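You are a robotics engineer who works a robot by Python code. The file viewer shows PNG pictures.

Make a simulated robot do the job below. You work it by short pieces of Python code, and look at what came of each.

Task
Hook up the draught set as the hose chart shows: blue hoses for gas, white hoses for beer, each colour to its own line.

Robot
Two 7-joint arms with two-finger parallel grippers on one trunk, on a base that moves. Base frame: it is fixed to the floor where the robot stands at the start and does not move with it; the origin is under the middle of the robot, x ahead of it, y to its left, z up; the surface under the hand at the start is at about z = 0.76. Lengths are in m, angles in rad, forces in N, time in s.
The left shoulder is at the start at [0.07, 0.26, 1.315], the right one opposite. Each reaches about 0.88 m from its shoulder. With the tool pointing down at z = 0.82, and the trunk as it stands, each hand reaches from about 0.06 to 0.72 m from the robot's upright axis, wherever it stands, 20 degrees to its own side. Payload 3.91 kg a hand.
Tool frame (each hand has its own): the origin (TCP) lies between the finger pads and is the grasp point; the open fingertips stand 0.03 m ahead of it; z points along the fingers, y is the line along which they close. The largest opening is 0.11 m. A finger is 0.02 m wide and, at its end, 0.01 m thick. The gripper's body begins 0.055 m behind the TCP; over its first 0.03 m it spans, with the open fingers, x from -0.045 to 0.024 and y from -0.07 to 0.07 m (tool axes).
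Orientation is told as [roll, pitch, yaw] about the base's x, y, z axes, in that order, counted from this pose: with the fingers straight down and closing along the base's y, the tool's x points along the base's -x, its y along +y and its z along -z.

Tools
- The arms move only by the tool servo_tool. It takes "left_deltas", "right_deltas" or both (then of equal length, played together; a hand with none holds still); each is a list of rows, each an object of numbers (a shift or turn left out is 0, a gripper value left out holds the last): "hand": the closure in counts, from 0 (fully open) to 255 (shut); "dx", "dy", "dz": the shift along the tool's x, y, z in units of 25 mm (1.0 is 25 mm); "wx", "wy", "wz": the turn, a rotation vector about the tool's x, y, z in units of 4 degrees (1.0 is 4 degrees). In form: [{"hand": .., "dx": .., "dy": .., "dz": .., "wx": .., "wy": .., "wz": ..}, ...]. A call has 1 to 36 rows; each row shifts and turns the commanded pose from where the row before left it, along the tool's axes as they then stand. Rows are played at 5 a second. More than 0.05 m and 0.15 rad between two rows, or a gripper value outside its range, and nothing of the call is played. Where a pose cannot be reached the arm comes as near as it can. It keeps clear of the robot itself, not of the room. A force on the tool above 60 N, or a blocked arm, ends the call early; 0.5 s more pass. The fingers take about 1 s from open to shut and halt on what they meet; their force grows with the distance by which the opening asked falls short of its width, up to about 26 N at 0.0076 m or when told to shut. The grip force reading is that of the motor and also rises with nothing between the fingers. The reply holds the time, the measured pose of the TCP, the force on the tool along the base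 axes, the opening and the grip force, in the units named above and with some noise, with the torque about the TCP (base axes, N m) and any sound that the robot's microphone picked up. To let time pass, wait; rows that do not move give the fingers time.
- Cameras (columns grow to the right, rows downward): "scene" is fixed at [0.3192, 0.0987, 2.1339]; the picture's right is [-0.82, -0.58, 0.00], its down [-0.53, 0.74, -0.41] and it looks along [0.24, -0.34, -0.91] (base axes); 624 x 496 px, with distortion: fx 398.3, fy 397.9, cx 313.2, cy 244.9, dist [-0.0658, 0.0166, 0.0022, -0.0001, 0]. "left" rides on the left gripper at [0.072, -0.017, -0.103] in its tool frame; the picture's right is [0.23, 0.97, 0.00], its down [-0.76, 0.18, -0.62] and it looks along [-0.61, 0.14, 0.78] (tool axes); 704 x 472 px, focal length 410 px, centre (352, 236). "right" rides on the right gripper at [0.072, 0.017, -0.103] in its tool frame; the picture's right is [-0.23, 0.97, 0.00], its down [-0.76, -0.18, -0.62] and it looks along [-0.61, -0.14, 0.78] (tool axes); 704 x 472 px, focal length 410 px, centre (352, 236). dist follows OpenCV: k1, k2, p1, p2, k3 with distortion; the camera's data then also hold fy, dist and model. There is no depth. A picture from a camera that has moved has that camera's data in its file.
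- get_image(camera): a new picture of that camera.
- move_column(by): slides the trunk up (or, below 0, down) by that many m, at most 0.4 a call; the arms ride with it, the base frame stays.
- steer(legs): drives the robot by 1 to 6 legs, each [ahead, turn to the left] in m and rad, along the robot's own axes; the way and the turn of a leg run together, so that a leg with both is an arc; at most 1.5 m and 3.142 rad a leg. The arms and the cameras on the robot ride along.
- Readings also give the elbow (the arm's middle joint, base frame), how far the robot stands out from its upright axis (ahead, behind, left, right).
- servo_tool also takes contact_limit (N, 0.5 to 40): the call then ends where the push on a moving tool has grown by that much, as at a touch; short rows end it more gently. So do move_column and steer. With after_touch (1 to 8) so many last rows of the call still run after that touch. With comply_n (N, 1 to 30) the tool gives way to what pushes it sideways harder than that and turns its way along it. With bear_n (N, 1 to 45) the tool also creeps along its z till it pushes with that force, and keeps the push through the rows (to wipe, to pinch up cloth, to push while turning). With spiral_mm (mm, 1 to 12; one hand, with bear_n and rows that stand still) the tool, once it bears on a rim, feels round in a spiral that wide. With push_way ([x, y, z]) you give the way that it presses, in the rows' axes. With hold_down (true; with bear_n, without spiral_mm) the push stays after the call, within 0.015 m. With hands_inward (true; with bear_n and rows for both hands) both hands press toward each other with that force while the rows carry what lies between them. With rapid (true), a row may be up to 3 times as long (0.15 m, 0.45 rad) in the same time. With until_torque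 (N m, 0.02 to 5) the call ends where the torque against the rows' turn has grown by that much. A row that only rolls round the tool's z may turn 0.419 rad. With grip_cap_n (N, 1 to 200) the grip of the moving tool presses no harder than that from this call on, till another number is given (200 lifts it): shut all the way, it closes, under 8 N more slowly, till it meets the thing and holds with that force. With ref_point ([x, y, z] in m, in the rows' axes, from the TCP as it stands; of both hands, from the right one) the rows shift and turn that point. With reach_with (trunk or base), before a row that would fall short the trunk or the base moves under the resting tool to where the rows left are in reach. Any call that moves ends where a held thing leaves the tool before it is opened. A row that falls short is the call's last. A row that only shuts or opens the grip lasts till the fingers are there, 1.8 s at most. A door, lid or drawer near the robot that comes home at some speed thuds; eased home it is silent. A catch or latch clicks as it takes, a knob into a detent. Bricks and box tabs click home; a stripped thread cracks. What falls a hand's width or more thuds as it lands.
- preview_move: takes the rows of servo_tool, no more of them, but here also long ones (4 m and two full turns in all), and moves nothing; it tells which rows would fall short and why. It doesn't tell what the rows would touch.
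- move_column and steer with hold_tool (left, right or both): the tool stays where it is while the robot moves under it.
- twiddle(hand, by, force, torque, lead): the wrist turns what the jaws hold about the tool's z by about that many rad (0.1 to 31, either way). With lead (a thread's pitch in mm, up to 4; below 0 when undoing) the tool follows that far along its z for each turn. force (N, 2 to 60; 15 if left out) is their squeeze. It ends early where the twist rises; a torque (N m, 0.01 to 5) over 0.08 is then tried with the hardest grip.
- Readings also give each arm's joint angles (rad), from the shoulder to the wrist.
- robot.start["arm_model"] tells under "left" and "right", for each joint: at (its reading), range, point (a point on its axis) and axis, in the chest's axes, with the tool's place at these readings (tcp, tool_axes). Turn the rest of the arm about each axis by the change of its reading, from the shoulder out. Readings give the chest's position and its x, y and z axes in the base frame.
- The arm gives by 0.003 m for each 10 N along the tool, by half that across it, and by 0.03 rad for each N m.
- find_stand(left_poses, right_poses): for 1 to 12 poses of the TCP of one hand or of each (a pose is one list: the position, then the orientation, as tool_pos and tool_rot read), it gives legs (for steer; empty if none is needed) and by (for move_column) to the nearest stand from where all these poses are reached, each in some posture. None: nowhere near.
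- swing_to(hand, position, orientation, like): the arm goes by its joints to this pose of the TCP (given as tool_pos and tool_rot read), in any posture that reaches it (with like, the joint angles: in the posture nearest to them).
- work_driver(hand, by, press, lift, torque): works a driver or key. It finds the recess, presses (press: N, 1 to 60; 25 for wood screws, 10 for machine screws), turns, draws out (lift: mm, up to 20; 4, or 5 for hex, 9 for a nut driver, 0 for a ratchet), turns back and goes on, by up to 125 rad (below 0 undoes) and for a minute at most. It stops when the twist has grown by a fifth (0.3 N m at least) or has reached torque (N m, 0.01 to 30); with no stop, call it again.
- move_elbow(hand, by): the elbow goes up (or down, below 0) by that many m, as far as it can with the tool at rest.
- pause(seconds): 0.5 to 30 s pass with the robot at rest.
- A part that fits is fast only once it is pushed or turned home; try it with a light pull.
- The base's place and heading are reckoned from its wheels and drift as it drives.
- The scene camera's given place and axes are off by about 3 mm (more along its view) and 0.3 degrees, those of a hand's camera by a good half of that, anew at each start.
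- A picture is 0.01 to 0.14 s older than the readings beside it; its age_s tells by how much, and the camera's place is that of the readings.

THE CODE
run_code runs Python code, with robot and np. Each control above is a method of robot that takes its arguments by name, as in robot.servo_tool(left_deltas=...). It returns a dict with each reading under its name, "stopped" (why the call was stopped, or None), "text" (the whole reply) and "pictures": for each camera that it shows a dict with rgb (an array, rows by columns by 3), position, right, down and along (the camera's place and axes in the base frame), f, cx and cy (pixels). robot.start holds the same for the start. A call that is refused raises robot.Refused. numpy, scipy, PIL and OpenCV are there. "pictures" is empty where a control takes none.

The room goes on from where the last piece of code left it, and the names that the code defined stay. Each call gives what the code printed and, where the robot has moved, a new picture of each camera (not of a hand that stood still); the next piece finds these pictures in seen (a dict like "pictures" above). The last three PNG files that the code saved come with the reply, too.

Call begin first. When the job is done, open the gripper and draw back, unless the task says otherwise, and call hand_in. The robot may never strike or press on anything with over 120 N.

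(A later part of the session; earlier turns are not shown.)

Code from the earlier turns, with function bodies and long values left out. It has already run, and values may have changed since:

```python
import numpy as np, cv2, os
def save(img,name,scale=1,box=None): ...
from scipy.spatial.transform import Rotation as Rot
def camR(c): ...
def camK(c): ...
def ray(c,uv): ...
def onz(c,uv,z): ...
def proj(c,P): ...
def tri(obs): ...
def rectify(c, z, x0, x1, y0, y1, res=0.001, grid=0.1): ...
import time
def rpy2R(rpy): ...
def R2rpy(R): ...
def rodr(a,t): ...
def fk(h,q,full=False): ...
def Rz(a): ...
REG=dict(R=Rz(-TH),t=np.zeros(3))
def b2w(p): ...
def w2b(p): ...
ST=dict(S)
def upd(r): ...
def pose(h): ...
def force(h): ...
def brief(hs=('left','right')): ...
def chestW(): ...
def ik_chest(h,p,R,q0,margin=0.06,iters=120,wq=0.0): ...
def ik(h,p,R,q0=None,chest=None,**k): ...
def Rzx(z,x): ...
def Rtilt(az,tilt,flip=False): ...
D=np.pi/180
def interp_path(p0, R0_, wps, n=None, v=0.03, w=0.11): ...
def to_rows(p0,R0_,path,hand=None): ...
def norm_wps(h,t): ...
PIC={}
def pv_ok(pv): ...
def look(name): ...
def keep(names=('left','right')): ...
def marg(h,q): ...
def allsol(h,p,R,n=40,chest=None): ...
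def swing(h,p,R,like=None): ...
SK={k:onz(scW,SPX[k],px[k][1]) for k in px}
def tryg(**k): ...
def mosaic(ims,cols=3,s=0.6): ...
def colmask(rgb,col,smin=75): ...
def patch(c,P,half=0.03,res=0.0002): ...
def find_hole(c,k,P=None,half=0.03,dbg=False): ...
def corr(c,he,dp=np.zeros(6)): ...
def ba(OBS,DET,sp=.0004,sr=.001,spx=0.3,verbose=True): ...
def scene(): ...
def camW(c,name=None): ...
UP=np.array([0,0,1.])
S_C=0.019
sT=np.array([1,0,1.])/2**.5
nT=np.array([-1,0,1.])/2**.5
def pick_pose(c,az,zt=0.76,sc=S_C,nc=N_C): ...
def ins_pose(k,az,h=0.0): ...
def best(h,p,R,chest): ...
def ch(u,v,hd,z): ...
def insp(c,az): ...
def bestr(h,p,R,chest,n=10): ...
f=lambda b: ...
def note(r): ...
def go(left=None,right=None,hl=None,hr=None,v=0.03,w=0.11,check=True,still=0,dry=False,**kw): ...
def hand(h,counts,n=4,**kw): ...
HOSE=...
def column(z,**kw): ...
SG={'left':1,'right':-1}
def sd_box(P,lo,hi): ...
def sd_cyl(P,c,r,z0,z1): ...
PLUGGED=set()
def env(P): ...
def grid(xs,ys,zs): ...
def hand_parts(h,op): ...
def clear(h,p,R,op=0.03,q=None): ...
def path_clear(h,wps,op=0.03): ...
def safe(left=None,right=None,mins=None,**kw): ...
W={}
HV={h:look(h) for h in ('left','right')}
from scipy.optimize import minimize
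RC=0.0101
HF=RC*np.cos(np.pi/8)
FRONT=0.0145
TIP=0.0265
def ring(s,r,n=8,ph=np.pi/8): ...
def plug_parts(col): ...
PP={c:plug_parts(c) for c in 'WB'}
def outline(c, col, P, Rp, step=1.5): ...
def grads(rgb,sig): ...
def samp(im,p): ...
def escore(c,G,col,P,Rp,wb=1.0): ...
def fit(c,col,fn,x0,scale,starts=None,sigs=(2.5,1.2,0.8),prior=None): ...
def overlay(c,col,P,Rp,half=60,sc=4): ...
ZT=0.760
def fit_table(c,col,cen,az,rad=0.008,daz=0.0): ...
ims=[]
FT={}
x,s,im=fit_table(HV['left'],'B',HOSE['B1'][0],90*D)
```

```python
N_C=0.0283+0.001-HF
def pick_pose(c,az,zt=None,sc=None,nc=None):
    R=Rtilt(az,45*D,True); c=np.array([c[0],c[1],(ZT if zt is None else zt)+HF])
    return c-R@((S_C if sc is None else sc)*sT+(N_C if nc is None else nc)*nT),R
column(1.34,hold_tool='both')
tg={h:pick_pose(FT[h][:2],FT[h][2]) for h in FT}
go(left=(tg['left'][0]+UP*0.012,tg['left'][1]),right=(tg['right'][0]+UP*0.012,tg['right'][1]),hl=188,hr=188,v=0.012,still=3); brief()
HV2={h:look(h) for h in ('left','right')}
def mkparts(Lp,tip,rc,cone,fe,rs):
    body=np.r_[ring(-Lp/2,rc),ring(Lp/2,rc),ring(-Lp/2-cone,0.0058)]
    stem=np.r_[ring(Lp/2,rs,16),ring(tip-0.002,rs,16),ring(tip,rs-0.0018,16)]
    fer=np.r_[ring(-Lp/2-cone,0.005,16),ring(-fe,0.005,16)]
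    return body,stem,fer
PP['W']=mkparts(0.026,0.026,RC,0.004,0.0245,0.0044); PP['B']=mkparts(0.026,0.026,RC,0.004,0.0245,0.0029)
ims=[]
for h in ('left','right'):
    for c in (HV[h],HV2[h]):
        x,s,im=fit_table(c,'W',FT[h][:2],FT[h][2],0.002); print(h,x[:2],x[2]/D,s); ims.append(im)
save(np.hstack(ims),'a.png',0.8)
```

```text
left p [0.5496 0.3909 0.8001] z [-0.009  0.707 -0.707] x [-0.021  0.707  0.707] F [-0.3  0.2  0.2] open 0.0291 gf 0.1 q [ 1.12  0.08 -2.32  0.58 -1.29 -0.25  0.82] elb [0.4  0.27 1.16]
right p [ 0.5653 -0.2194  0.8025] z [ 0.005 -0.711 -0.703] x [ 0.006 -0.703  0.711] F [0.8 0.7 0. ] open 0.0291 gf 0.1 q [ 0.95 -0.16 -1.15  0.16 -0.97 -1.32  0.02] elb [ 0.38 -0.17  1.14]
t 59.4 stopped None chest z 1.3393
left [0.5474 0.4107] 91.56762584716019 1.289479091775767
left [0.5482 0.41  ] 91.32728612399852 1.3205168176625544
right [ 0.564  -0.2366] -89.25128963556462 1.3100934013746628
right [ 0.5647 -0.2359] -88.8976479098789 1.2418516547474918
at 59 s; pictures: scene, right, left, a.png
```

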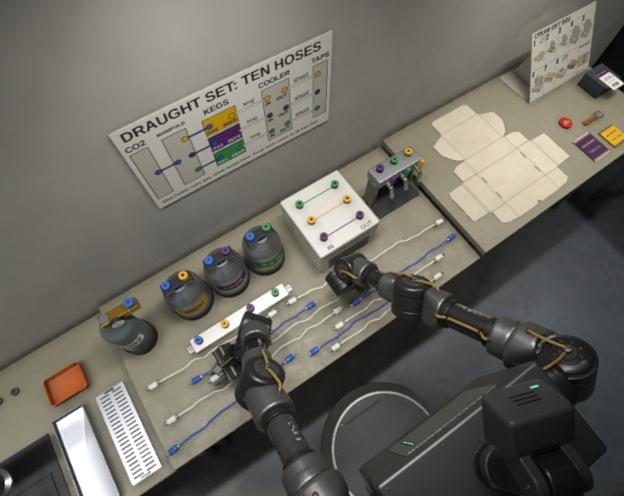

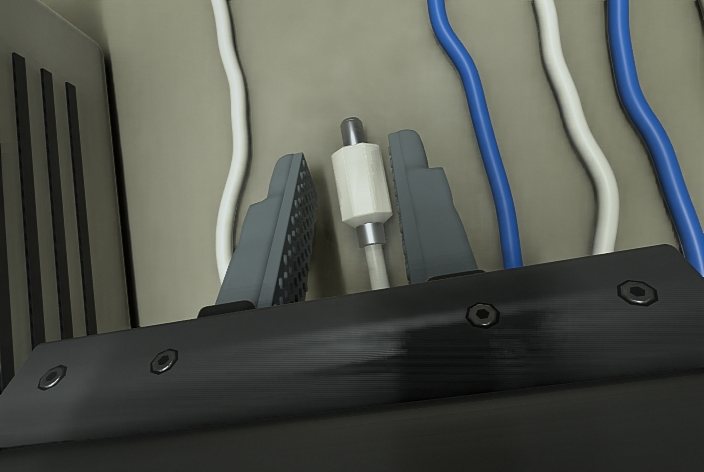

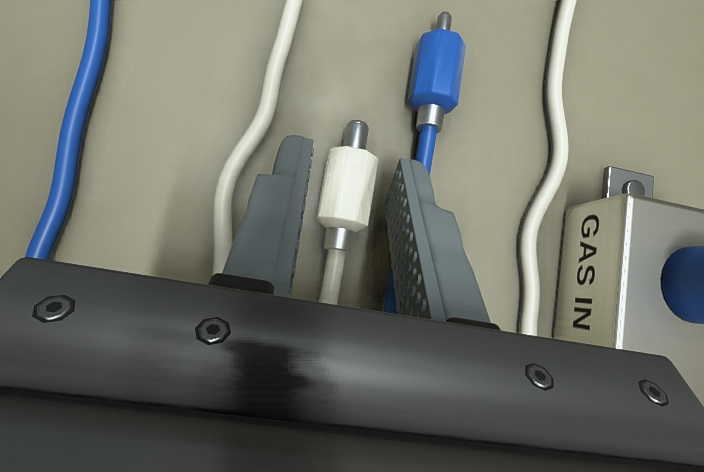

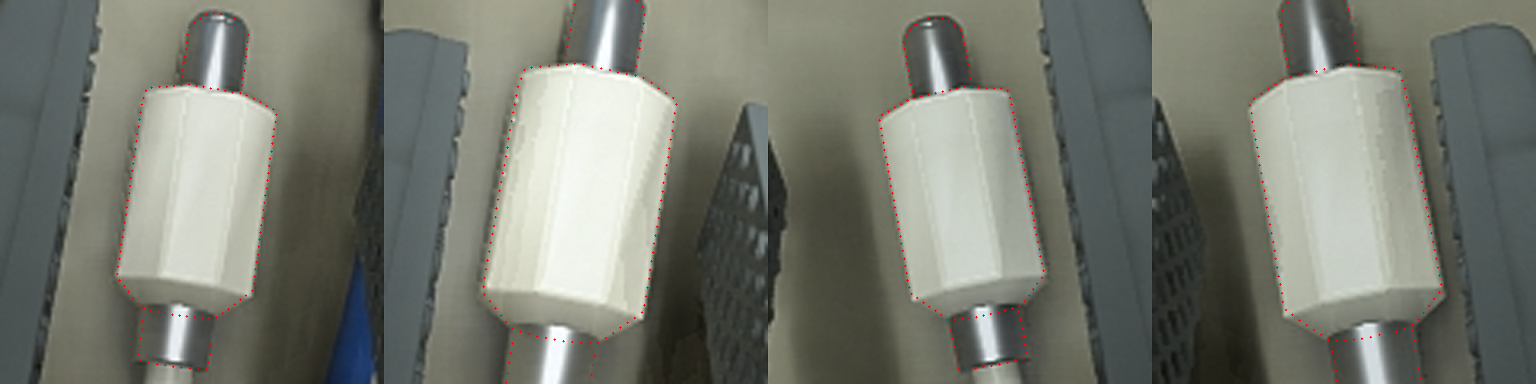

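```python
FRONT=0.013; TIP=0.026
MOUNT={}
for h,s in (('left',1),('right',-1)):
    al=np.array([-0.6067,0.1417*s,0.7822]); al/=np.linalg.norm(al); rt=np.array([0.2273*s,0.9738,0]); rt-=al*(rt@al); rt/=np.linalg.norm(rt)
    MOUNT[h]=(np.array([0.0724,-0.0168*s,-0.1033]),np.stack([rt,np.cross(al,rt),al],1))
def tpose(c):
    r=c['raw']; mp,mR=MOUNT[c['name']]; R=Rot.from_matrix(camR(r)@mR.T).as_matrix()
    return r['position']-R@mp,R
def look(name):
    r=robot.get_image(camera=name)
    c=camW(r['pictures'][name],name); PIC[name]=c
    if name!='scene':
        p,R=tpose(c); c['pose']=(p,R)
        ST[name+'_tool_pos']=w2b(p); ST[name+'_tool_rot']=R2rpy(REG['R'].T@R)
    return c
def shift(h,d,n=None,step=0.004,pre=0,post=0,**kw):
    # world shift d, straight
    p,R=pose(h); d=np.array(d,float); n=n or max(1,int(np.ceil(np.linalg.norm(d)/step)))
    t=R.T@d/n/0.025
    rows=[{'dx':0.}]*pre+[dict(dx=float(t[0]),dy=float(t[1]),dz=float(t[2]))]*n+[{'dx':0.}]*post
    return note(upd(robot.servo_tool(**{h+'_deltas':rows},**kw)))
TC={}
for h in ('left','right'):
    c=look(h); x,s,im=fit_table(c,'W',FT[h][:2],FT[h][2],0.002); FT[h]=x
    p,R=pick_pose(x[:2],x[2]); go(**{h:(p+UP*0.006,R)},v=0.005,still=2)
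    look(h); print(h,pose(h)[0],p)
    r=shift(h,-UP*0.012,step=0.001,contact_limit=3.0); print(r['stopped'],force(h))
    upd(robot.pause(seconds=0.5)); TC[h]=look(h); print('touch',pose(h)[0],pose(h)[0]-p,ST[h+'_mean force'])
```

```text
left [0.5474 0.3904 0.7957] [0.5487 0.391  0.7893]
  >> stopped in row 11 (left hand): the force on the tool changed by as much as was asked; the commanded pose now lies on the row's line, as far along as the tool got
stopped in row 11 (left hand): the force on the tool changed by as much as was asked; the commanded pose now lies on the row's line, as far along as the tool got [-0.1663  0.1495  0.8   ]
touch [0.5477 0.3913 0.789 ] [-0.0009  0.0003 -0.0003] [-0.06, 0.26, 1.25]
right [ 0.5641 -0.2174  0.7967] [ 0.5642 -0.2169  0.7893]
  >> stopped in row 10 (right hand): the force on the tool changed by as much as was asked; the commanded pose now lies on the row's line, as far along as the tool got
stopped in row 10 (right hand): the force on the tool changed by as much as was asked; the commanded pose now lies on the row's line, as far along as the tool got [-0.4118 -0.592   1.1   ]
touch [ 0.5627 -0.218   0.7874] [-0.0014 -0.001  -0.0019] [0.29, -0.01, 0.5]
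at 68 s; pictures: scene, right, left
```

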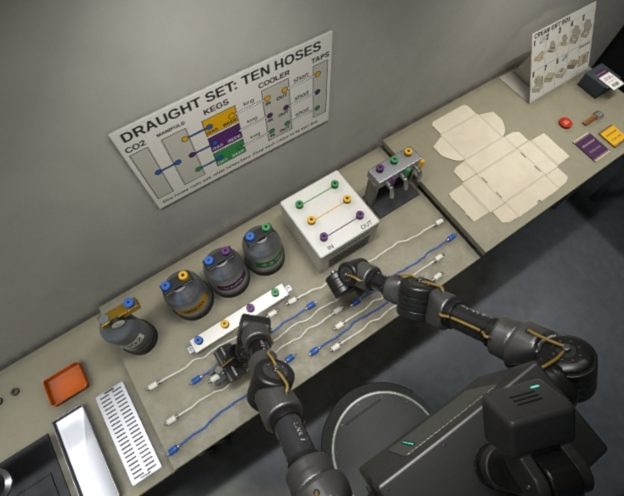

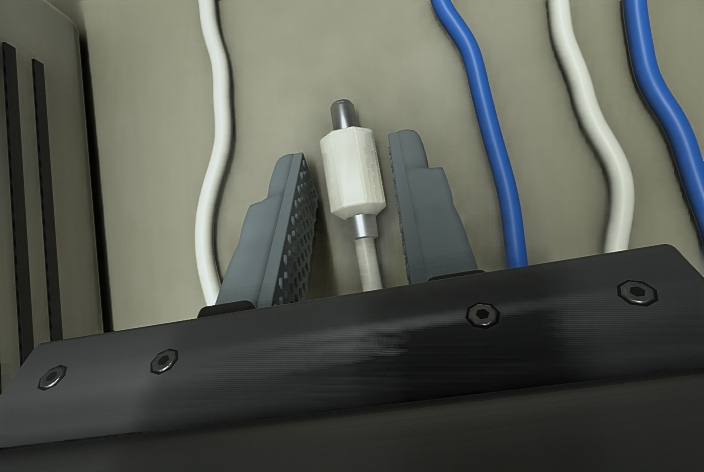

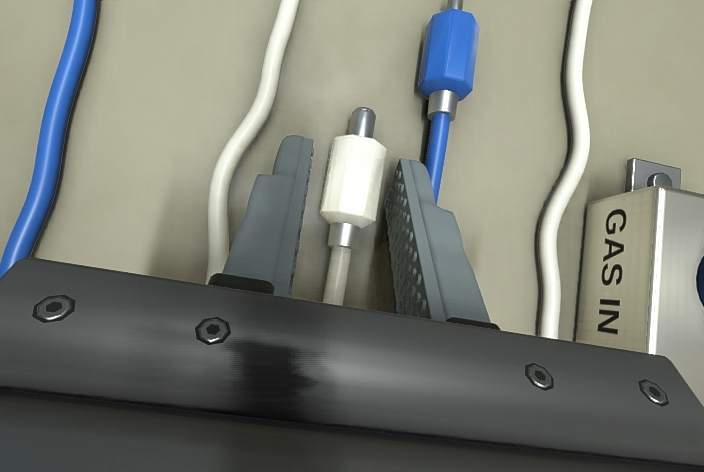

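```python
for h in ('left','right'): shift(h,UP*0.0008,n=1)
r=note(upd(robot.servo_tool(left_deltas=[{'hand':255}]*3,right_deltas=[{'hand':255}]*3))); brief()
BT=np.stack([sT,np.array([0,1.,0]),np.cross(sT,[0,1.,0])],1)   # plug axes in the tool: axis, y, third
print(BT, nT)
def inhand_fn(c):
    p,R=c['pose']
    def fn(x):  # s,y,n,pitch,yaw
        Rp=BT@Rot.from_rotvec([0,x[3],x[4]]).as_matrix()
        return p+R@(BT@x[:3]),R@Rp
    return fn
def fit_hand(c,col,x0,sig=(0.003,0.002,0.003,0.1,0.03),starts=None):
    x0=np.array(x0,float); sg=np.array(sig)
    pr=lambda x:0.01*(((x-x0)/sg)**2).sum()
    fn=inhand_fn(c)
    x,s=fit(c,col,fn,x0,[0.0007,0.0007,0.002,0.05,0.02],starts,sigs=(2.0,1.0,0.8),prior=pr)
    return x,s,overlay(c,col,*fn(x),half=80,sc=3)
IH={};ims=[]
for h in ('left','right'):
    c=look(h); x,s,im=fit_table(c,'W',FT[h][:2],FT[h][2],0.002); p,R=c['pose']
    loc=BT.T@R.T@(np.array([x[0],x[1],ZT+HF])-p); ax=BT.T@R.T@Rz(x[2])[:,0]
    print(h,'table fit',loc,ax,s)
    x,s,im=fit_hand(c,'W',np.r_[loc,0,0]); print(h,'free fit',x,s); ims.append(im); IH[h]=x; TC[h]=c
save(np.hstack(ims),'a.png')
```

```text
left p [0.5491 0.391  0.7895] z [-0.016  0.712 -0.702] x [-0.016  0.702  0.712] F [-0.3 -0.2  0. ] open 0.0177 gf 25.8 q [ 1.05  0.04 -2.22  0.39 -1.28 -0.31  0.67] elb [0.39 0.25 1.13]
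right p [ 0.5627 -0.2185  0.7882] z [ 0.016 -0.704 -0.71 ] x [ 0.012 -0.71   0.704] F [-0.4  0.3  0.8] open 0.0179 gf 25.1 q [ 0.89 -0.12 -1.08  0.28 -0.86 -1.41 -0.08] elb [ 0.37 -0.19  1.12]
t 69.9 stopped None chest z 1.3411
[[ 0.7071  0.     -0.7071]
 [ 0.      1.      0.    ]
 [ 0.7071  0.      0.7071]] [-0.7071  0.      0.7071]
left table fit [ 0.0185 -0.0012  0.0205] [ 1.     -0.0002  0.0032] 1.1359361256080092
left free fit [ 0.0194 -0.0011  0.0221  0.0755  0.0026] 1.2112581043732218
right table fit [ 0.0186 -0.0006  0.0199] [ 1.     -0.006  -0.0046] 1.0176761213096186
right free fit [ 0.02   -0.0012  0.0227  0.0812  0.0179] 1.1205941513948408
at 70 s; pictures: scene, right, left, a.png
```

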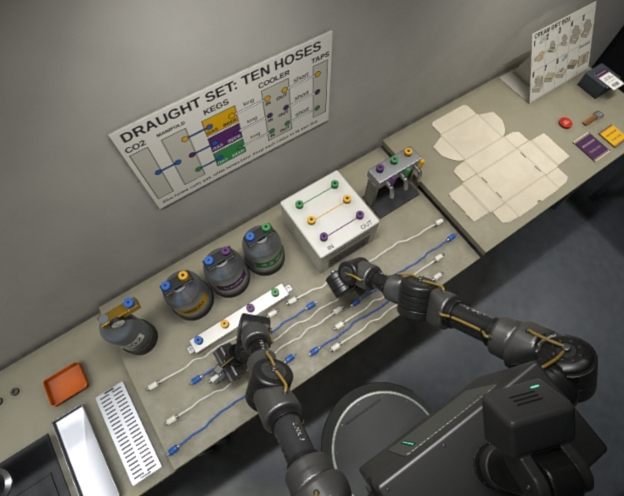

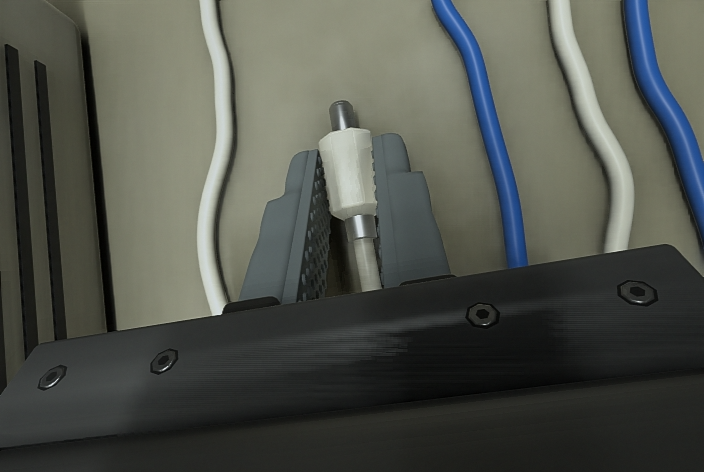

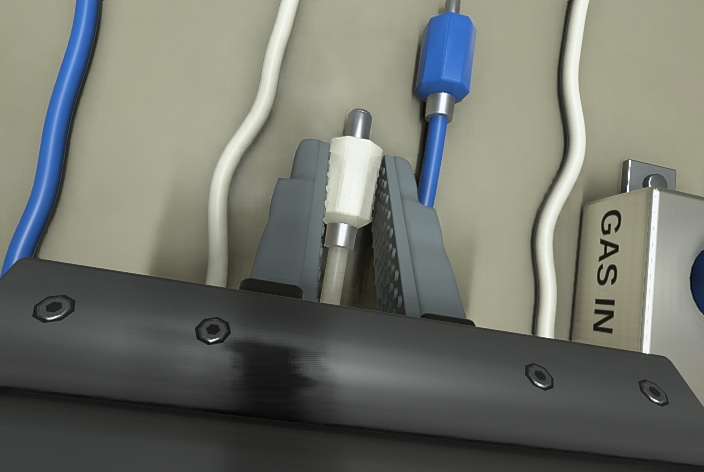

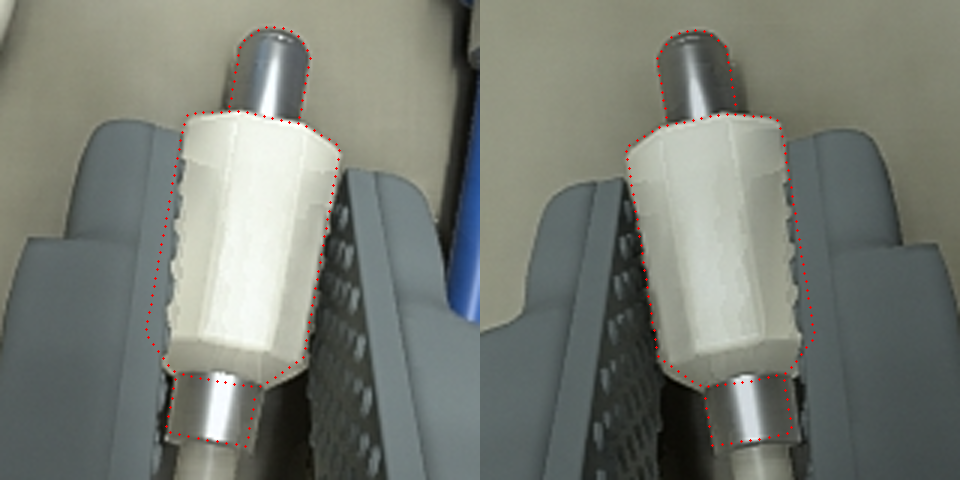

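```python
IH={'left':np.array([0.0185,-0.0012,0.0205,0,0]),'right':np.array([0.0186,-0.0006,0.0199,0,0])}
def lift_wps(h,end):
    p,R=pose(h); s=R@sT; az=np.arctan2(s[1],s[0]); s[2]=0
    return [(p+UP*0.025-s*0.004,R),(p+UP*0.085-s*0.03,Rtilt(az,0,True)),end]
Wl=lift_wps('left',([0.55,0.22,1.02],Rtilt(-50*D,45*D))); Wr=lift_wps('right',([0.55,-0.20,1.02],Rtilt(50*D,45*D)))
safe(left=Wl,right=Wr,mins=dict(finger=-0.002),v=0.02,w=0.08,still=3); brief()
def slipview(h,c=None):
    c=c or look(h); fn=inhand_fn(c); return overlay(c,COLH[h],*fn(IH[h]),half=80,sc=3)
COLH={'left':'W','right':'W'}
save(np.hstack([slipview(h) for h in ('left','right')]),'a.png')
save(scene()['rgb'],'b.png',3,(170,170,440,400))
```

```text
PREVIEW: right hand would fall short: row 25, 26, 27 (row 25: the arm would meet the robot's body; short by 0.011 m and 0.07 rad; another posture of the arm reaches the last pose; with reach_with the robot looks for a place from which the rows are in reach)
Traceback (most recent call last):
  File "code28", line 7, in <module>
    safe(left=Wl,right=Wr,mins=dict(finger=-0.002),v=0.02,w=0.08,still=3); brief()
    ~~~~^^^^^^^^^^^^^^^^^^^^^^^^^^^^^^^^^^^^^^^^^^^^^^^^^^^^^^^^^^^^^^^^^
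  File "code22", line 54, in safe
    return go(left=left,right=right,**kw)
  File "code20", line 17, in go
    print('PREVIEW:',pv['text']); raise RuntimeError('would fall short')
                                  ^^^^^^^^^^^^^^^^^^^^^^^^^^^^^^^^^^^^^^
RuntimeError: would fall short
at 70 s; pictures: scene
```

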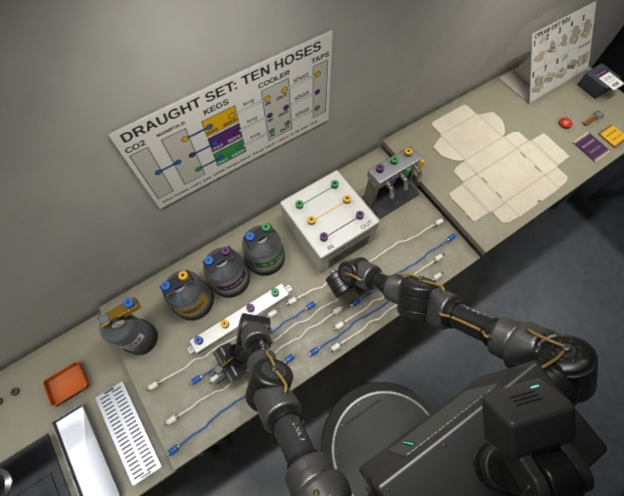

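```python
safe(left=Wl[:2],right=Wr[:2],mins=dict(finger=-0.002),v=0.02,w=0.08,still=1); brief()
for z in (0.95,1.0):
  for u in (0.55,0.6):
    print(z,u); go(left=([u,0.22,z],Rtilt(-50*D,45*D)),right=([u,-0.20,z],Rtilt(50*D,45*D)),dry=True)
```

```text
left p [0.5516 0.3611 0.8751] z [ 0.002  0.001 -1.   ] x [-0.021  1.     0.001] F [-0.6  1.  -0.2] open 0.0177 gf 25.9 q [ 1.3   0.66 -1.82  1.27 -1.11 -0.09  0.64] elb [0.37 0.47 1.25]
right p [ 0.5628 -0.1867  0.8728] z [-0.001 -0.008 -1.   ] x [ 0.023 -1.     0.008] F [0.4 0.1 0.1] open 0.0179 gf 25.9 q [ 0.44 -0.08 -0.04  1.38 -0.26 -1.84 -1.26] elb [ 0.26 -0.23  1.02]
t 74.2 stopped None chest z 1.3417
0.95 0.55
every row is in reach
0.95 0.6
every row is in reach
1.0 0.55
right hand would fall short: row 11, 12 (row 11: the arm would meet the robot's body; short by 0.005 m and 0.035 rad; another posture of the arm reaches the last pose; with reach_with the robot looks for a place from which the rows are in reach)
1.0 0.6
every row is in reach
at 74 s; pictures: scene, right, left
```

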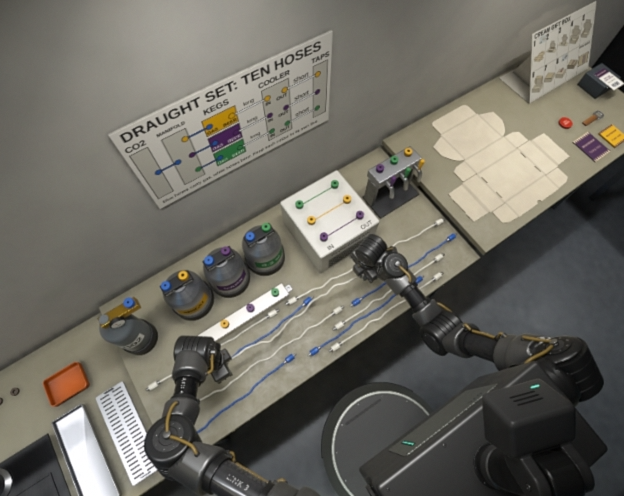

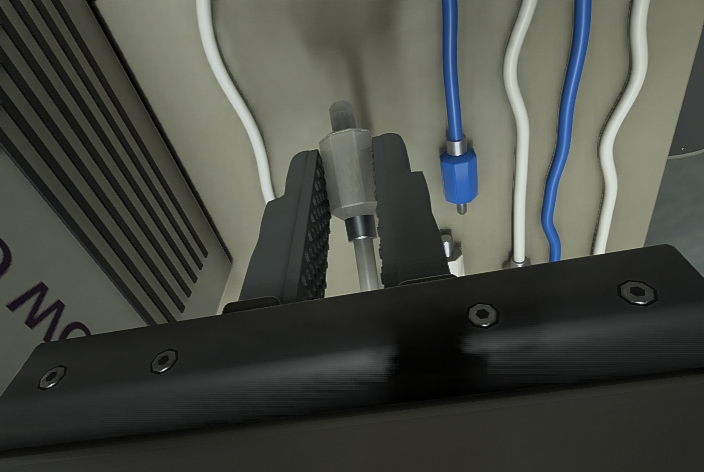

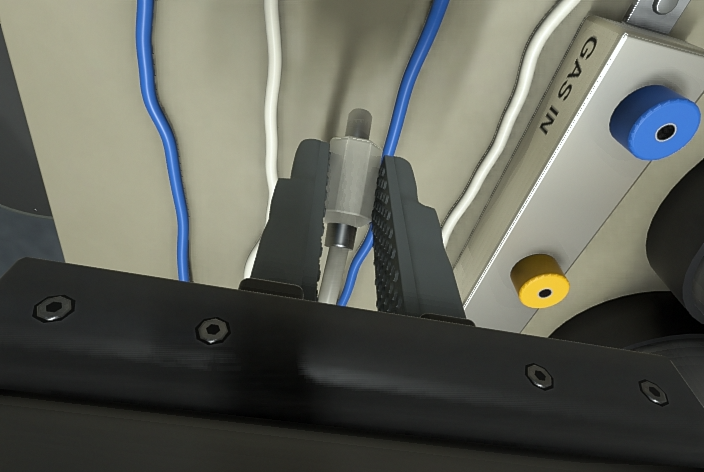

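```python
safe(left=([0.58,0.24,0.96],Rtilt(-50*D,45*D)),right=([0.57,-0.19,0.96],Rtilt(50*D,45*D)),v=0.02,w=0.08); brief()
note(upd(robot.move_elbow(hand='right',by=0.2))); brief()
safe(left=([0.58,0.17,1.03],Rtilt(-35*D,45*D)),right=([0.58,-0.15,1.03],Rtilt(35*D,45*D)),v=0.02,w=0.08,still=4); brief()
def slipview(h,c=None):
    c=c or look(h); fn=inhand_fn(c); return overlay(c,COLH[h],*fn(IH[h]),half=80,sc=3)
COLH={'left':'W','right':'W'}
save(np.hstack([slipview(h) for h in ('left','right')]),'a.png')
save(scene()['rgb'],'b.png',3,(170,170,440,400))
```

```text
left p [0.5786 0.2406 0.9591] z [ 0.453 -0.542 -0.707] x [-0.459  0.538 -0.707] F [-0.4 -0.5 -1. ] open 0.0177 gf 26.0 q [ 1.01  0.9  -1.4   1.71 -0.55 -0.16  1.21] elb [0.29 0.54 1.21]
right p [ 0.5701 -0.1919  0.9601] z [ 0.451  0.543 -0.709] x [-0.456 -0.543 -0.705] F [ 0.2 -0.3 -0.9] open 0.0179 gf 25.9 q [ 0.46 -0.22  0.17  1.67  1.4  -1.94 -2.29] elb [ 0.26 -0.18  1.02]
t 79.2 stopped None chest z 1.3399
  >> right hand out of reach, approached as far as the arm can: row 1
left p [0.5789 0.2408 0.9587] z [ 0.454 -0.543 -0.707] x [-0.458  0.538 -0.708] F [ 0.8 -0.4 -0.5] open 0.0177 gf 26.0 q [ 1.01  0.9  -1.4   1.7  -0.55 -0.16  1.21] elb [0.29 0.54 1.21]
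right p [ 0.5702 -0.1921  0.96  ] z [ 0.448  0.544 -0.709] x [-0.456 -0.543 -0.705] F [-0.7  0.2  0.4] open 0.0179 gf 26.1 q [ 0.46 -0.22  0.17  1.67  1.4  -1.94 -2.29] elb [ 0.26 -0.18  1.02]
t 79.8 stopped None chest z 1.3399
left p [0.5798 0.1712 1.0303] z [ 0.576 -0.407 -0.709] x [-0.581  0.405 -0.705] F [-0.   0.9 -0.8] open 0.0177 gf 26.1 q [ 1.13  0.77 -1.36  1.94 -0.76 -0.6   1.71] elb [0.34 0.5  1.22]
right p [ 0.5803 -0.1482  1.0312] z [ 0.584  0.409 -0.702] x [-0.576 -0.401 -0.712] F [0.1 0.5 0.4] open 0.0179 gf 26.4 q [ 0.44 -0.17 -0.18  1.9   1.36 -1.78 -1.67] elb [ 0.26 -0.19  1.02]
t 82.5 stopped None chest z 1.3401
at 83 s; pictures: scene, right, left, a.png, b.png
```

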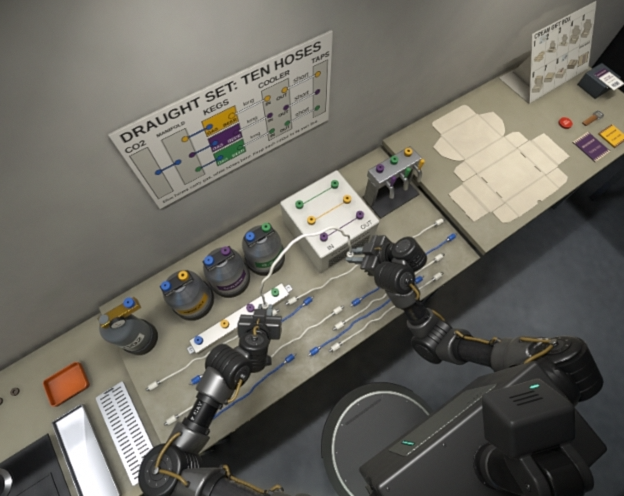

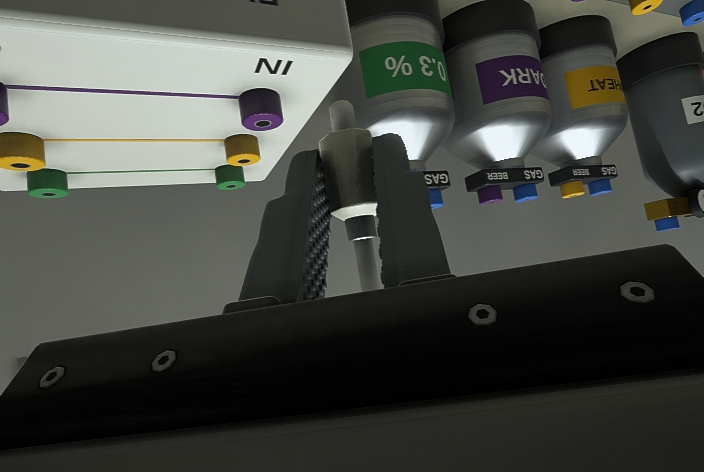

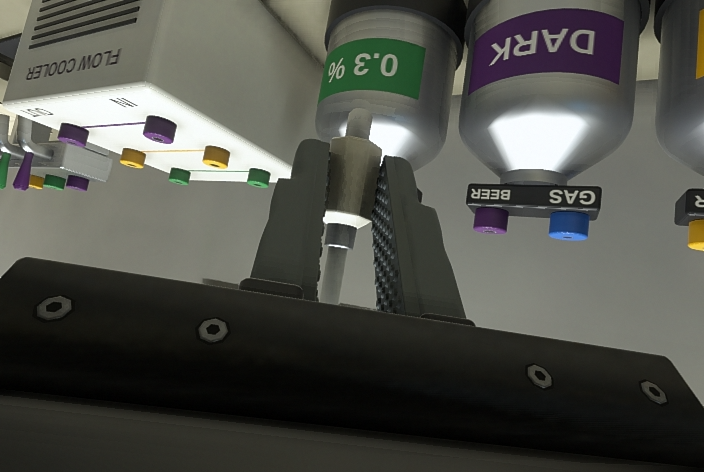

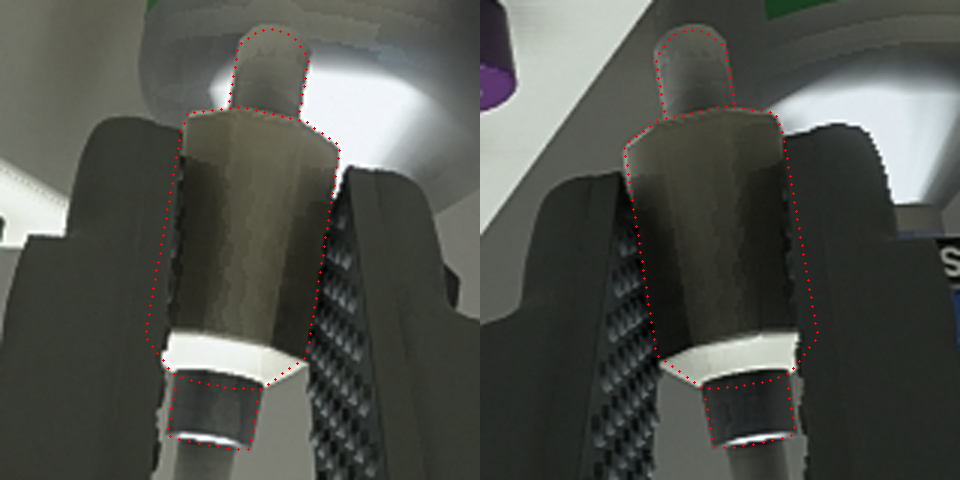

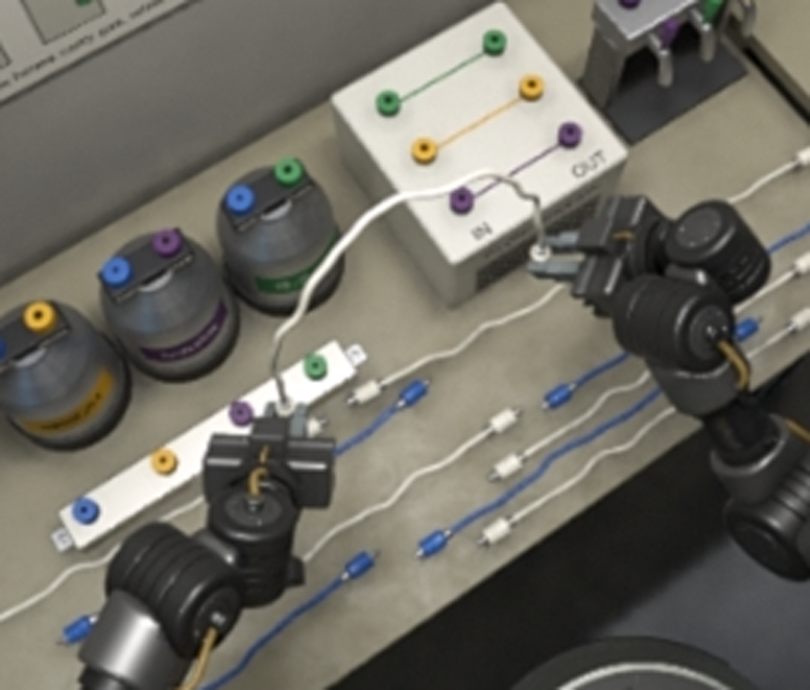

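```python
def plug_world(h,pr=None):
    p,R=pose(h) if pr is None else pr; x=IH[h]
    Rp=R@BT@Rot.from_rotvec([0,x[3],x[4]]).as_matrix()
    cen=p+R@(BT@x[:3]); return cen+Rp[:,0]*TIP,Rp[:,0]
def tip_pose(h,tip,az):
    x=IH[h]; Rl=Rot.from_rotvec([0,x[3],x[4]]).as_matrix()
    R=Rtilt(az,45*D)@BT@Rl.T@BT.T
    return np.array(tip)-R@(BT@(x[:3]+Rl[:,0]*TIP)),R
def base():
    x,y,a=ST['robot x, y, heading']; p=b2w([x,y,0]); return p[0],p[1],a+np.arctan2(REG['R'][1,0],REG['R'][0,0])
note(upd(robot.steer(legs=[[0.06,0]]))); print(base())
column(1.27,hold_tool='both'); brief()
AZ={'left':-30*D,'right':30*D}; TK={'left':'kGb','right':'iG'}
Wl=[([0.70,0.10,1.10],Rtilt(-30*D,45*D)),tip_pose('left',SK['kGb']+UP*0.07,AZ['left'])]
Wr=[([0.70,-0.17,1.06],Rtilt(30*D,45*D)),tip_pose('right',SK['iG']+UP*0.07,AZ['right'])]
safe(left=Wl,right=Wr,v=0.02,w=0.08,still=4); brief()
V1={h:look(h) for h in TK}
for h in TK:
    o=find_hole(V1[h],TK[h]); print(h,o and ((o['P']-SK[TK[h]])*1000,o['rad'],o['a']))
```

```text
(np.float64(0.056574069994433235), np.float64(-0.0014814196788790713), np.float64(0.006999999999999951))
left p [0.6378 0.169  1.031 ] z [ 0.58  -0.405 -0.707] x [-0.577  0.408 -0.708] F [-0.3  0.8 -0.3] open 0.0177 gf 25.6 q [ 1.29  0.77 -1.32  2.02 -0.97 -0.55  1.92] elb [0.41 0.5  1.2 ]
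right p [ 0.6383 -0.1487  1.0333] z [ 0.584  0.408 -0.702] x [-0.576 -0.401 -0.712] F [-0.4  0.  -0.4] open 0.0179 gf 26.2 q [ 0.55  0.03 -0.4   2.01  1.24 -1.94 -1.24] elb [ 0.35 -0.26  0.97]
t 86.1 stopped None chest z 1.2725
PREVIEW: right hand would fall short: row 10, 11, 12, 13, 14, 15 (row 10: the arm would meet the robot's body; short by 0.009 m and 0.0 rad; another posture of the arm reaches the last pose; with reach_with the robot looks for a place from which the rows are in reach)
Traceback (most recent call last):
  File "code31", line 17, in <module>
    safe(left=Wl,right=Wr,v=0.02,w=0.08,still=4); brief()
    ~~~~^^^^^^^^^^^^^^^^^^^^^^^^^^^^^^^^^^^^^^^^
  File "code22", line 54, in safe
    return go(left=left,right=right,**kw)
  File "code20", line 17, in go
    print('PREVIEW:',pv['text']); raise RuntimeError('would fall short')
                                  ^^^^^^^^^^^^^^^^^^^^^^^^^^^^^^^^^^^^^^
RuntimeError: would fall short
at 86 s; pictures: scene, right, left
```

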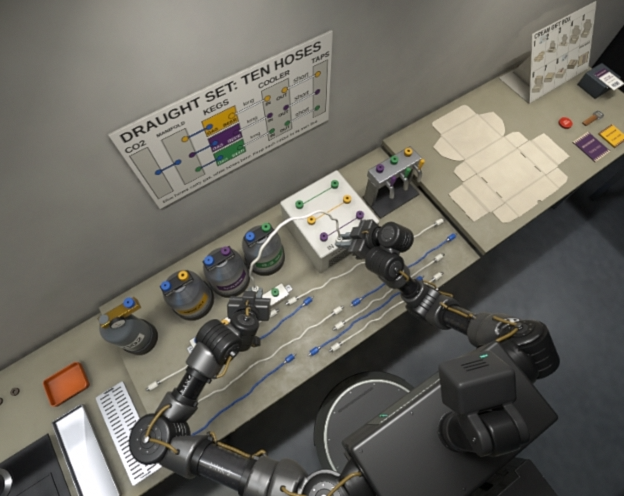

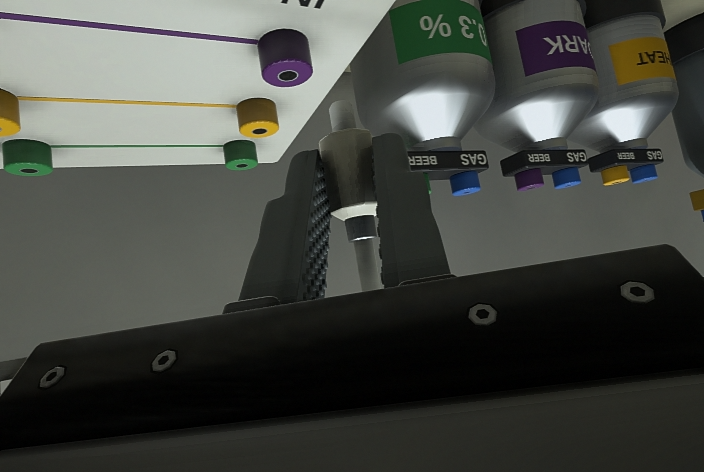

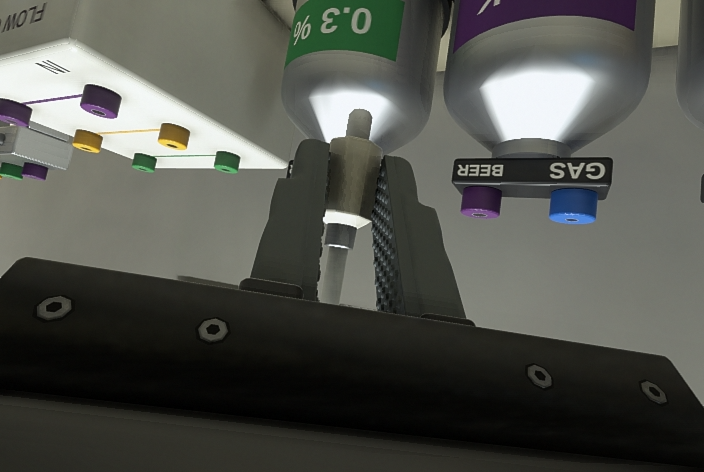

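```python
def selfmotion(h,p,R,q0,chest=None,steps=60):
    pc,Rc=chestW() if chest is None else chest
    q,e=ik(h,p,R,q0,chest=chest,margin=0.02); out=[]
    if e>1e-3: return None
    res={}
    for sgn in (1,-1):
        qq=q.copy(); prev=None; L=[]
        for i in range(steps):
            pp,RR,pts,axs=fk(h,qq,True); J=np.r_[np.cross(axs,pp-pts).T,axs.T]; nv=np.linalg.svd(J)[2][-1]
            if prev is None: nv=nv*sgn
            elif nv@prev<0: nv=-nv
            prev=nv; qn,e=ik(h,p,R,qq+0.12*nv,chest=chest,margin=-1,iters=5)
            if marg(h,qn).min()<0.02: break
            qq=qn; L.append((qq.copy(),pc+Rc@fk(h,qq,True)[2][3]))
        res[sgn]=L
    L=res[-1][::-1]+[(q,pc+Rc@fk(h,q,True)[2][3])]+res[1]
    return L
for p,az in (([0.70,-0.17,1.02],30),([0.76,-0.17,1.02],30),([0.72,-0.22,1.02],10),([0.78,-0.2,1.02],10)):
    L=selfmotion('right',p,Rtilt(az*D,45*D),ST['right_joint angles'])
    print(p,az,L and [(a[0].round(2),a[1].round(2)) for a in (L[0],L[-1])]); go(right=(p,Rtilt(az*D,45*D)),dry=True)
```

```text
[0.7, -0.17, 1.02] 30 [(array([ 0.65, -0.08, -0.23,  1.73,  1.42, -1.83, -1.56]), array([ 0.38, -0.22,  0.99])), (array([ 0.57, -0.38,  0.29,  1.84,  0.17, -1.71, -0.9 ]), array([ 0.35, -0.13,  0.99]))]
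every row is in reach
[0.76, -0.17, 1.02] 30 [(array([ 0.88, -0.36,  0.28,  1.41,  1.42, -1.53, -2.03]), array([ 0.43, -0.13,  1.07])), (array([ 0.82, -0.25,  0.62,  1.42, -1.4 , -1.54,  0.42]), array([ 0.42, -0.18,  1.04]))]
right hand would fall short: row 6, 7 (row 6: the arm would meet the robot's body; short by 0.009 m and 0.0 rad; another posture of the arm reaches the last pose; with reach_with the robot looks for a place from which the rows are in reach)
[0.72, -0.22, 1.02] 10 [(array([ 0.66, -0.03, -0.27,  1.72,  1.41, -1.63, -1.26]), array([ 0.39, -0.24,  0.99])), (array([ 0.69, -0.24,  0.54,  1.71, -1.42, -1.63,  0.74]), array([ 0.39, -0.18,  1.  ]))]
every row is in reach
[0.78, -0.2, 1.02] 10 [(array([ 0.8 , -0.36,  0.21,  1.47,  1.09, -1.3 , -1.4 ]), array([ 0.41, -0.13,  1.05])), (array([ 1.91,  0.34, -2.49,  1.57, -0.38, -0.36,  2.6 ]), array([ 0.48, -0.37,  1.37]))]
every row is in reach
at 86 s; pictures: scene
```

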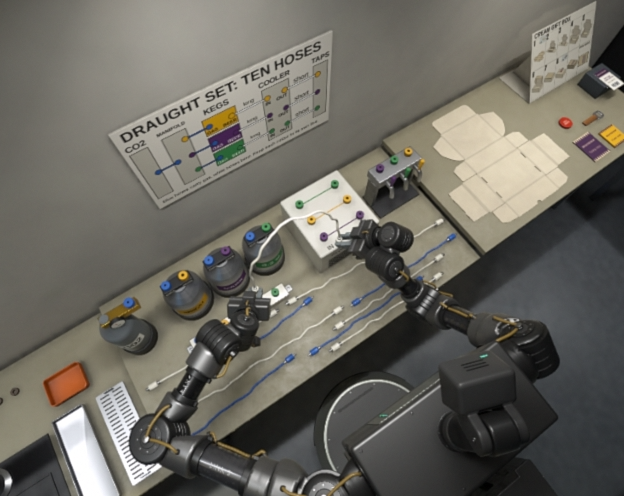

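```python
safe(right=([0.79,-0.2,1.03],Rtilt(10*D,45*D)),left=([0.70,0.12,1.08],Rtilt(-30*D,45*D)),v=0.02,w=0.08)
note(upd(robot.move_elbow(hand='right',by=0.2))); brief()
if b2w(ST['right_elbow'])[2]>1.15:
    safe(left=tip_pose('left',SK['kGb']+UP*0.07,AZ['left']),right=tip_pose('right',SK['iG']+UP*0.07,AZ['right']),v=0.02,w=0.08,still=4); brief()
    V1={h:look(h) for h in TK}
    for h in TK:
        o=find_hole(V1[h],TK[h]); print(h,o and ((o['P']-SK[TK[h]])*1000,o['rad'],o['a']))
```

```text
>> right hand out of reach, approached as far as the arm can: row 1
left p [0.6997 0.1212 1.0792] z [ 0.612 -0.357 -0.706] x [-0.611  0.353 -0.708] F [-0.1  0.5 -1. ] open 0.0177 gf 25.7 q [ 1.42  0.56 -1.3   1.8  -1.1  -0.53  2.05] elb [0.46 0.44 1.23]
right p [ 0.7919 -0.1981  1.0281] z [ 0.698  0.125 -0.705] x [-0.694 -0.125 -0.709] F [-0.3 -0.6  0. ] open 0.0179 gf 26.4 q [ 0.81 -0.3   0.13  1.44  0.99 -1.35 -1.22] elb [ 0.41 -0.15  1.04]
t 89.4 stopped None chest z 1.2686
at 89 s; pictures: scene, right, left
```

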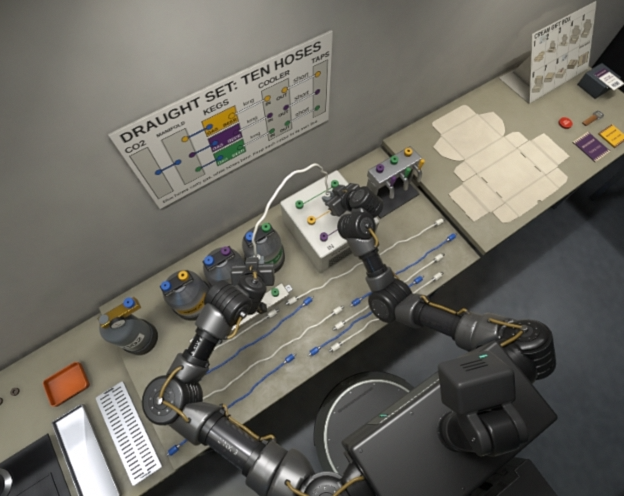

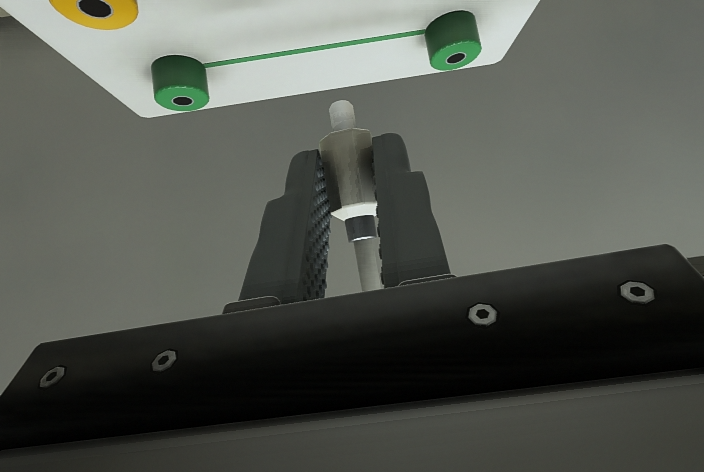

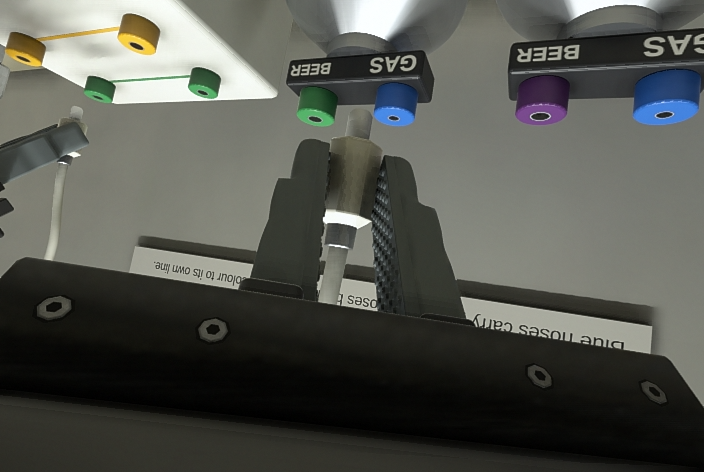

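```python
def repost(h,score=None,step=5,dry=False):
    p,R=pose(h); q0=np.array(ST[h+'_joint angles']); L=selfmotion(h,p,R,q0)
    i0=int(np.argmin([np.abs(a[0]-q0).max() for a in L]))
    if score is None: score=lambda q,e: min(marg(h,q).min(),0.45)+0.6*min(e[2]-ST['chest position'][2],-0.06)
    sc=[score(*a) for a in L]; i1=int(np.argmax(sc))
    print('repost',i0,'->',i1,L[i1][0].round(2),L[i1][1].round(2))
    if abs(i1-i0)<2 or dry: return
    idx=np.linspace(i0,i1,int(np.ceil(abs(i1-i0)/step))+1).round().astype(int)
    for a,b in zip(idx[:-1],idx[1:]):
        dev=np.linalg.norm(fk(h,(L[a][0]+L[b][0])/2)[0]-fk(h,L[a][0])[0])
        swing(h,p,R,L[b][0]); print('   dev',round(dev,4),np.round(ST[h+'_joint angles'],2))
safe(right=([0.80,-0.2,1.06],None),v=0.02)
repost('right'); brief()
```

```text
repost 4 -> 48 [ 1.41  0.54 -1.31  1.42 -1.01 -0.6   1.99] [ 0.47 -0.43  1.22]
   dev 0.0031 [ 0.8  -0.18 -0.    1.48  0.66 -1.48 -0.77]
   dev 0.002 [ 0.76 -0.14  0.03  1.52  0.23 -1.5  -0.38]
   dev 0.0018 [ 0.76 -0.11  0.07  1.52 -0.1  -1.5  -0.09]
   dev 0.0019 [ 0.78 -0.07  0.13  1.48 -0.59 -1.48  0.34]
   dev 0.0017 [ 0.83 -0.    0.11  1.43 -0.96 -1.44  0.72]
   dev 0.0057 [ 0.92  0.15 -0.1   1.36 -1.24 -1.27  1.18]
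   dev 0.0085 [ 1.02  0.3  -0.43  1.35 -1.27 -1.06  1.49]
   dev 0.0081 [ 1.18  0.45 -0.83  1.38 -1.17 -0.82  1.74]
   dev 0.0073 [ 1.42  0.54 -1.31  1.42 -1.02 -0.6   1.99]
left p [0.7    0.1209 1.0795] z [ 0.611 -0.358 -0.706] x [-0.611  0.353 -0.708] F [ 0.8  1.  -0.5] open 0.0177 gf 25.7 q [ 1.44  0.56 -1.3   1.8  -1.11 -0.52  2.06] elb [0.46 0.43 1.23]
right p [ 0.8011 -0.202   1.0608] z [ 0.698  0.128 -0.705] x [-0.693 -0.128 -0.71 ] F [-1.1 -0.4 -0.3] open 0.0179 gf 26.1 q [ 1.42  0.54 -1.31  1.42 -1.02 -0.6   1.99] elb [ 0.47 -0.43  1.22]
t 101.8 stopped None chest z 1.2621
at 102 s; pictures: scene, right
```

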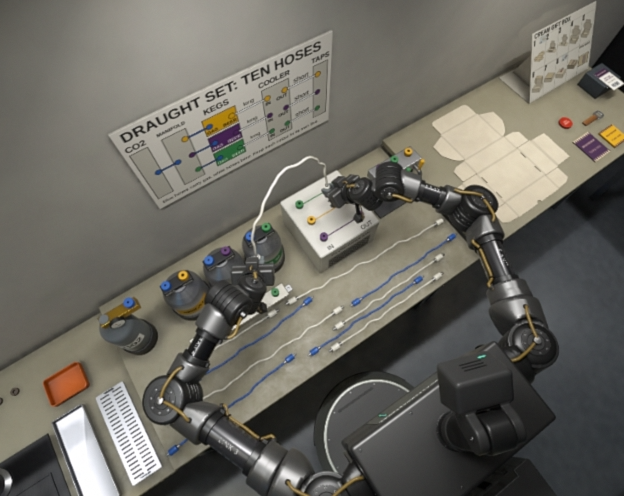

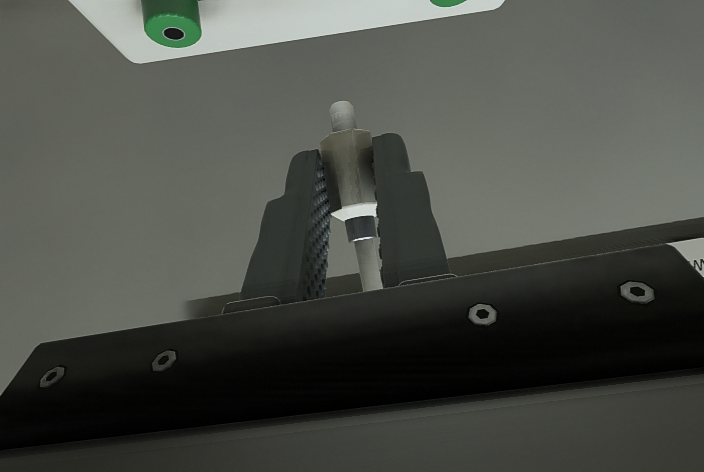

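```python
def avec(az): return np.array([np.cos(az),np.sin(az),0])
safe(left=tip_pose('left',SK['kGb']+UP*0.03-avec(AZ['left'])*0.03,AZ['left']),right=tip_pose('right',SK['iG']+UP*0.03-avec(AZ['right'])*0.03,AZ['right']),v=0.02,w=0.08,still=4)
HO={h:[] for h in TK}
def see_hole(h,k,P=None,half=0.03):
    c=look(h); o=find_hole(c,k,P,half,dbg=True)
    if o: o['c']=c; HO[h].append(o); print(h,k,'hole',((o['P']-SK[k])*1000).round(1),'rad %.2f a %.2f'%(o['rad']*1000,o['a']),'tip-hole',((plug_world(h)[0]-o['P'])*1000).round(1))
    else: print(h,k,'hole not seen')
    return o
o={h:see_hole(h,TK[h]) for h in TK}
go(left=tip_pose('left',o['left']['P']+UP*0.008,AZ['left']),right=tip_pose('right',o['right']['P']+UP*0.008,AZ['right']),v=0.01,still=4)
o={h:see_hole(h,TK[h]) for h in TK}
for h in TK: print(tri([(a['c'],a['uv']) for a in HO[h]]),SK[TK[h]])
brief()
```

```text
left kGb hole [-2.9  0.9  0. ] rad 4.65 a 1.00 tip-hole [-23.   15.7  29.2]
right iG hole [-1.6 -2.3  0. ] rad 4.68 a 1.00 tip-hole [-24.5 -13.6  27.4]
left kGb hole [-3.4  1.   0. ] rad 4.67 a 1.00 tip-hole [ 1.1 -1.4  7.7]
right iG hole [-1.3 -1.5  0. ] rad 4.74 a 1.00 tip-hole [-0.7  0.3  8.7]
(array([0.8366, 0.0224, 0.9812]), [array([ 0.1, -0. ]), array([-0.1,  0. ])]) [0.8353 0.0234 0.9837]
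(array([ 0.8761, -0.1255,  0.9364]), [array([0.5, 0.4]), array([-0.7, -0.4])]) [ 0.8736 -0.1253  0.9387]
left p [0.8159 0.0341 1.036 ] z [ 0.612 -0.351 -0.709] x [-0.612  0.359 -0.705] F [ 0.4 -0.2 -0.1] open 0.0177 gf 26.1 q [ 1.4   0.2  -1.37  1.1  -0.84 -0.41  1.66] elb [0.5  0.31 1.21]
right p [ 0.8539 -0.1357  0.992 ] z [ 0.615  0.348 -0.708] x [-0.613 -0.355 -0.706] F [ 0.   0.  -0.4] open 0.0179 gf 26.4 q [ 1.35  0.33 -1.39  0.96 -0.73 -0.23  1.46] elb [ 0.49 -0.35  1.19]
t 106.5 stopped None chest z 1.2708
at 107 s; pictures: scene, right, left
```

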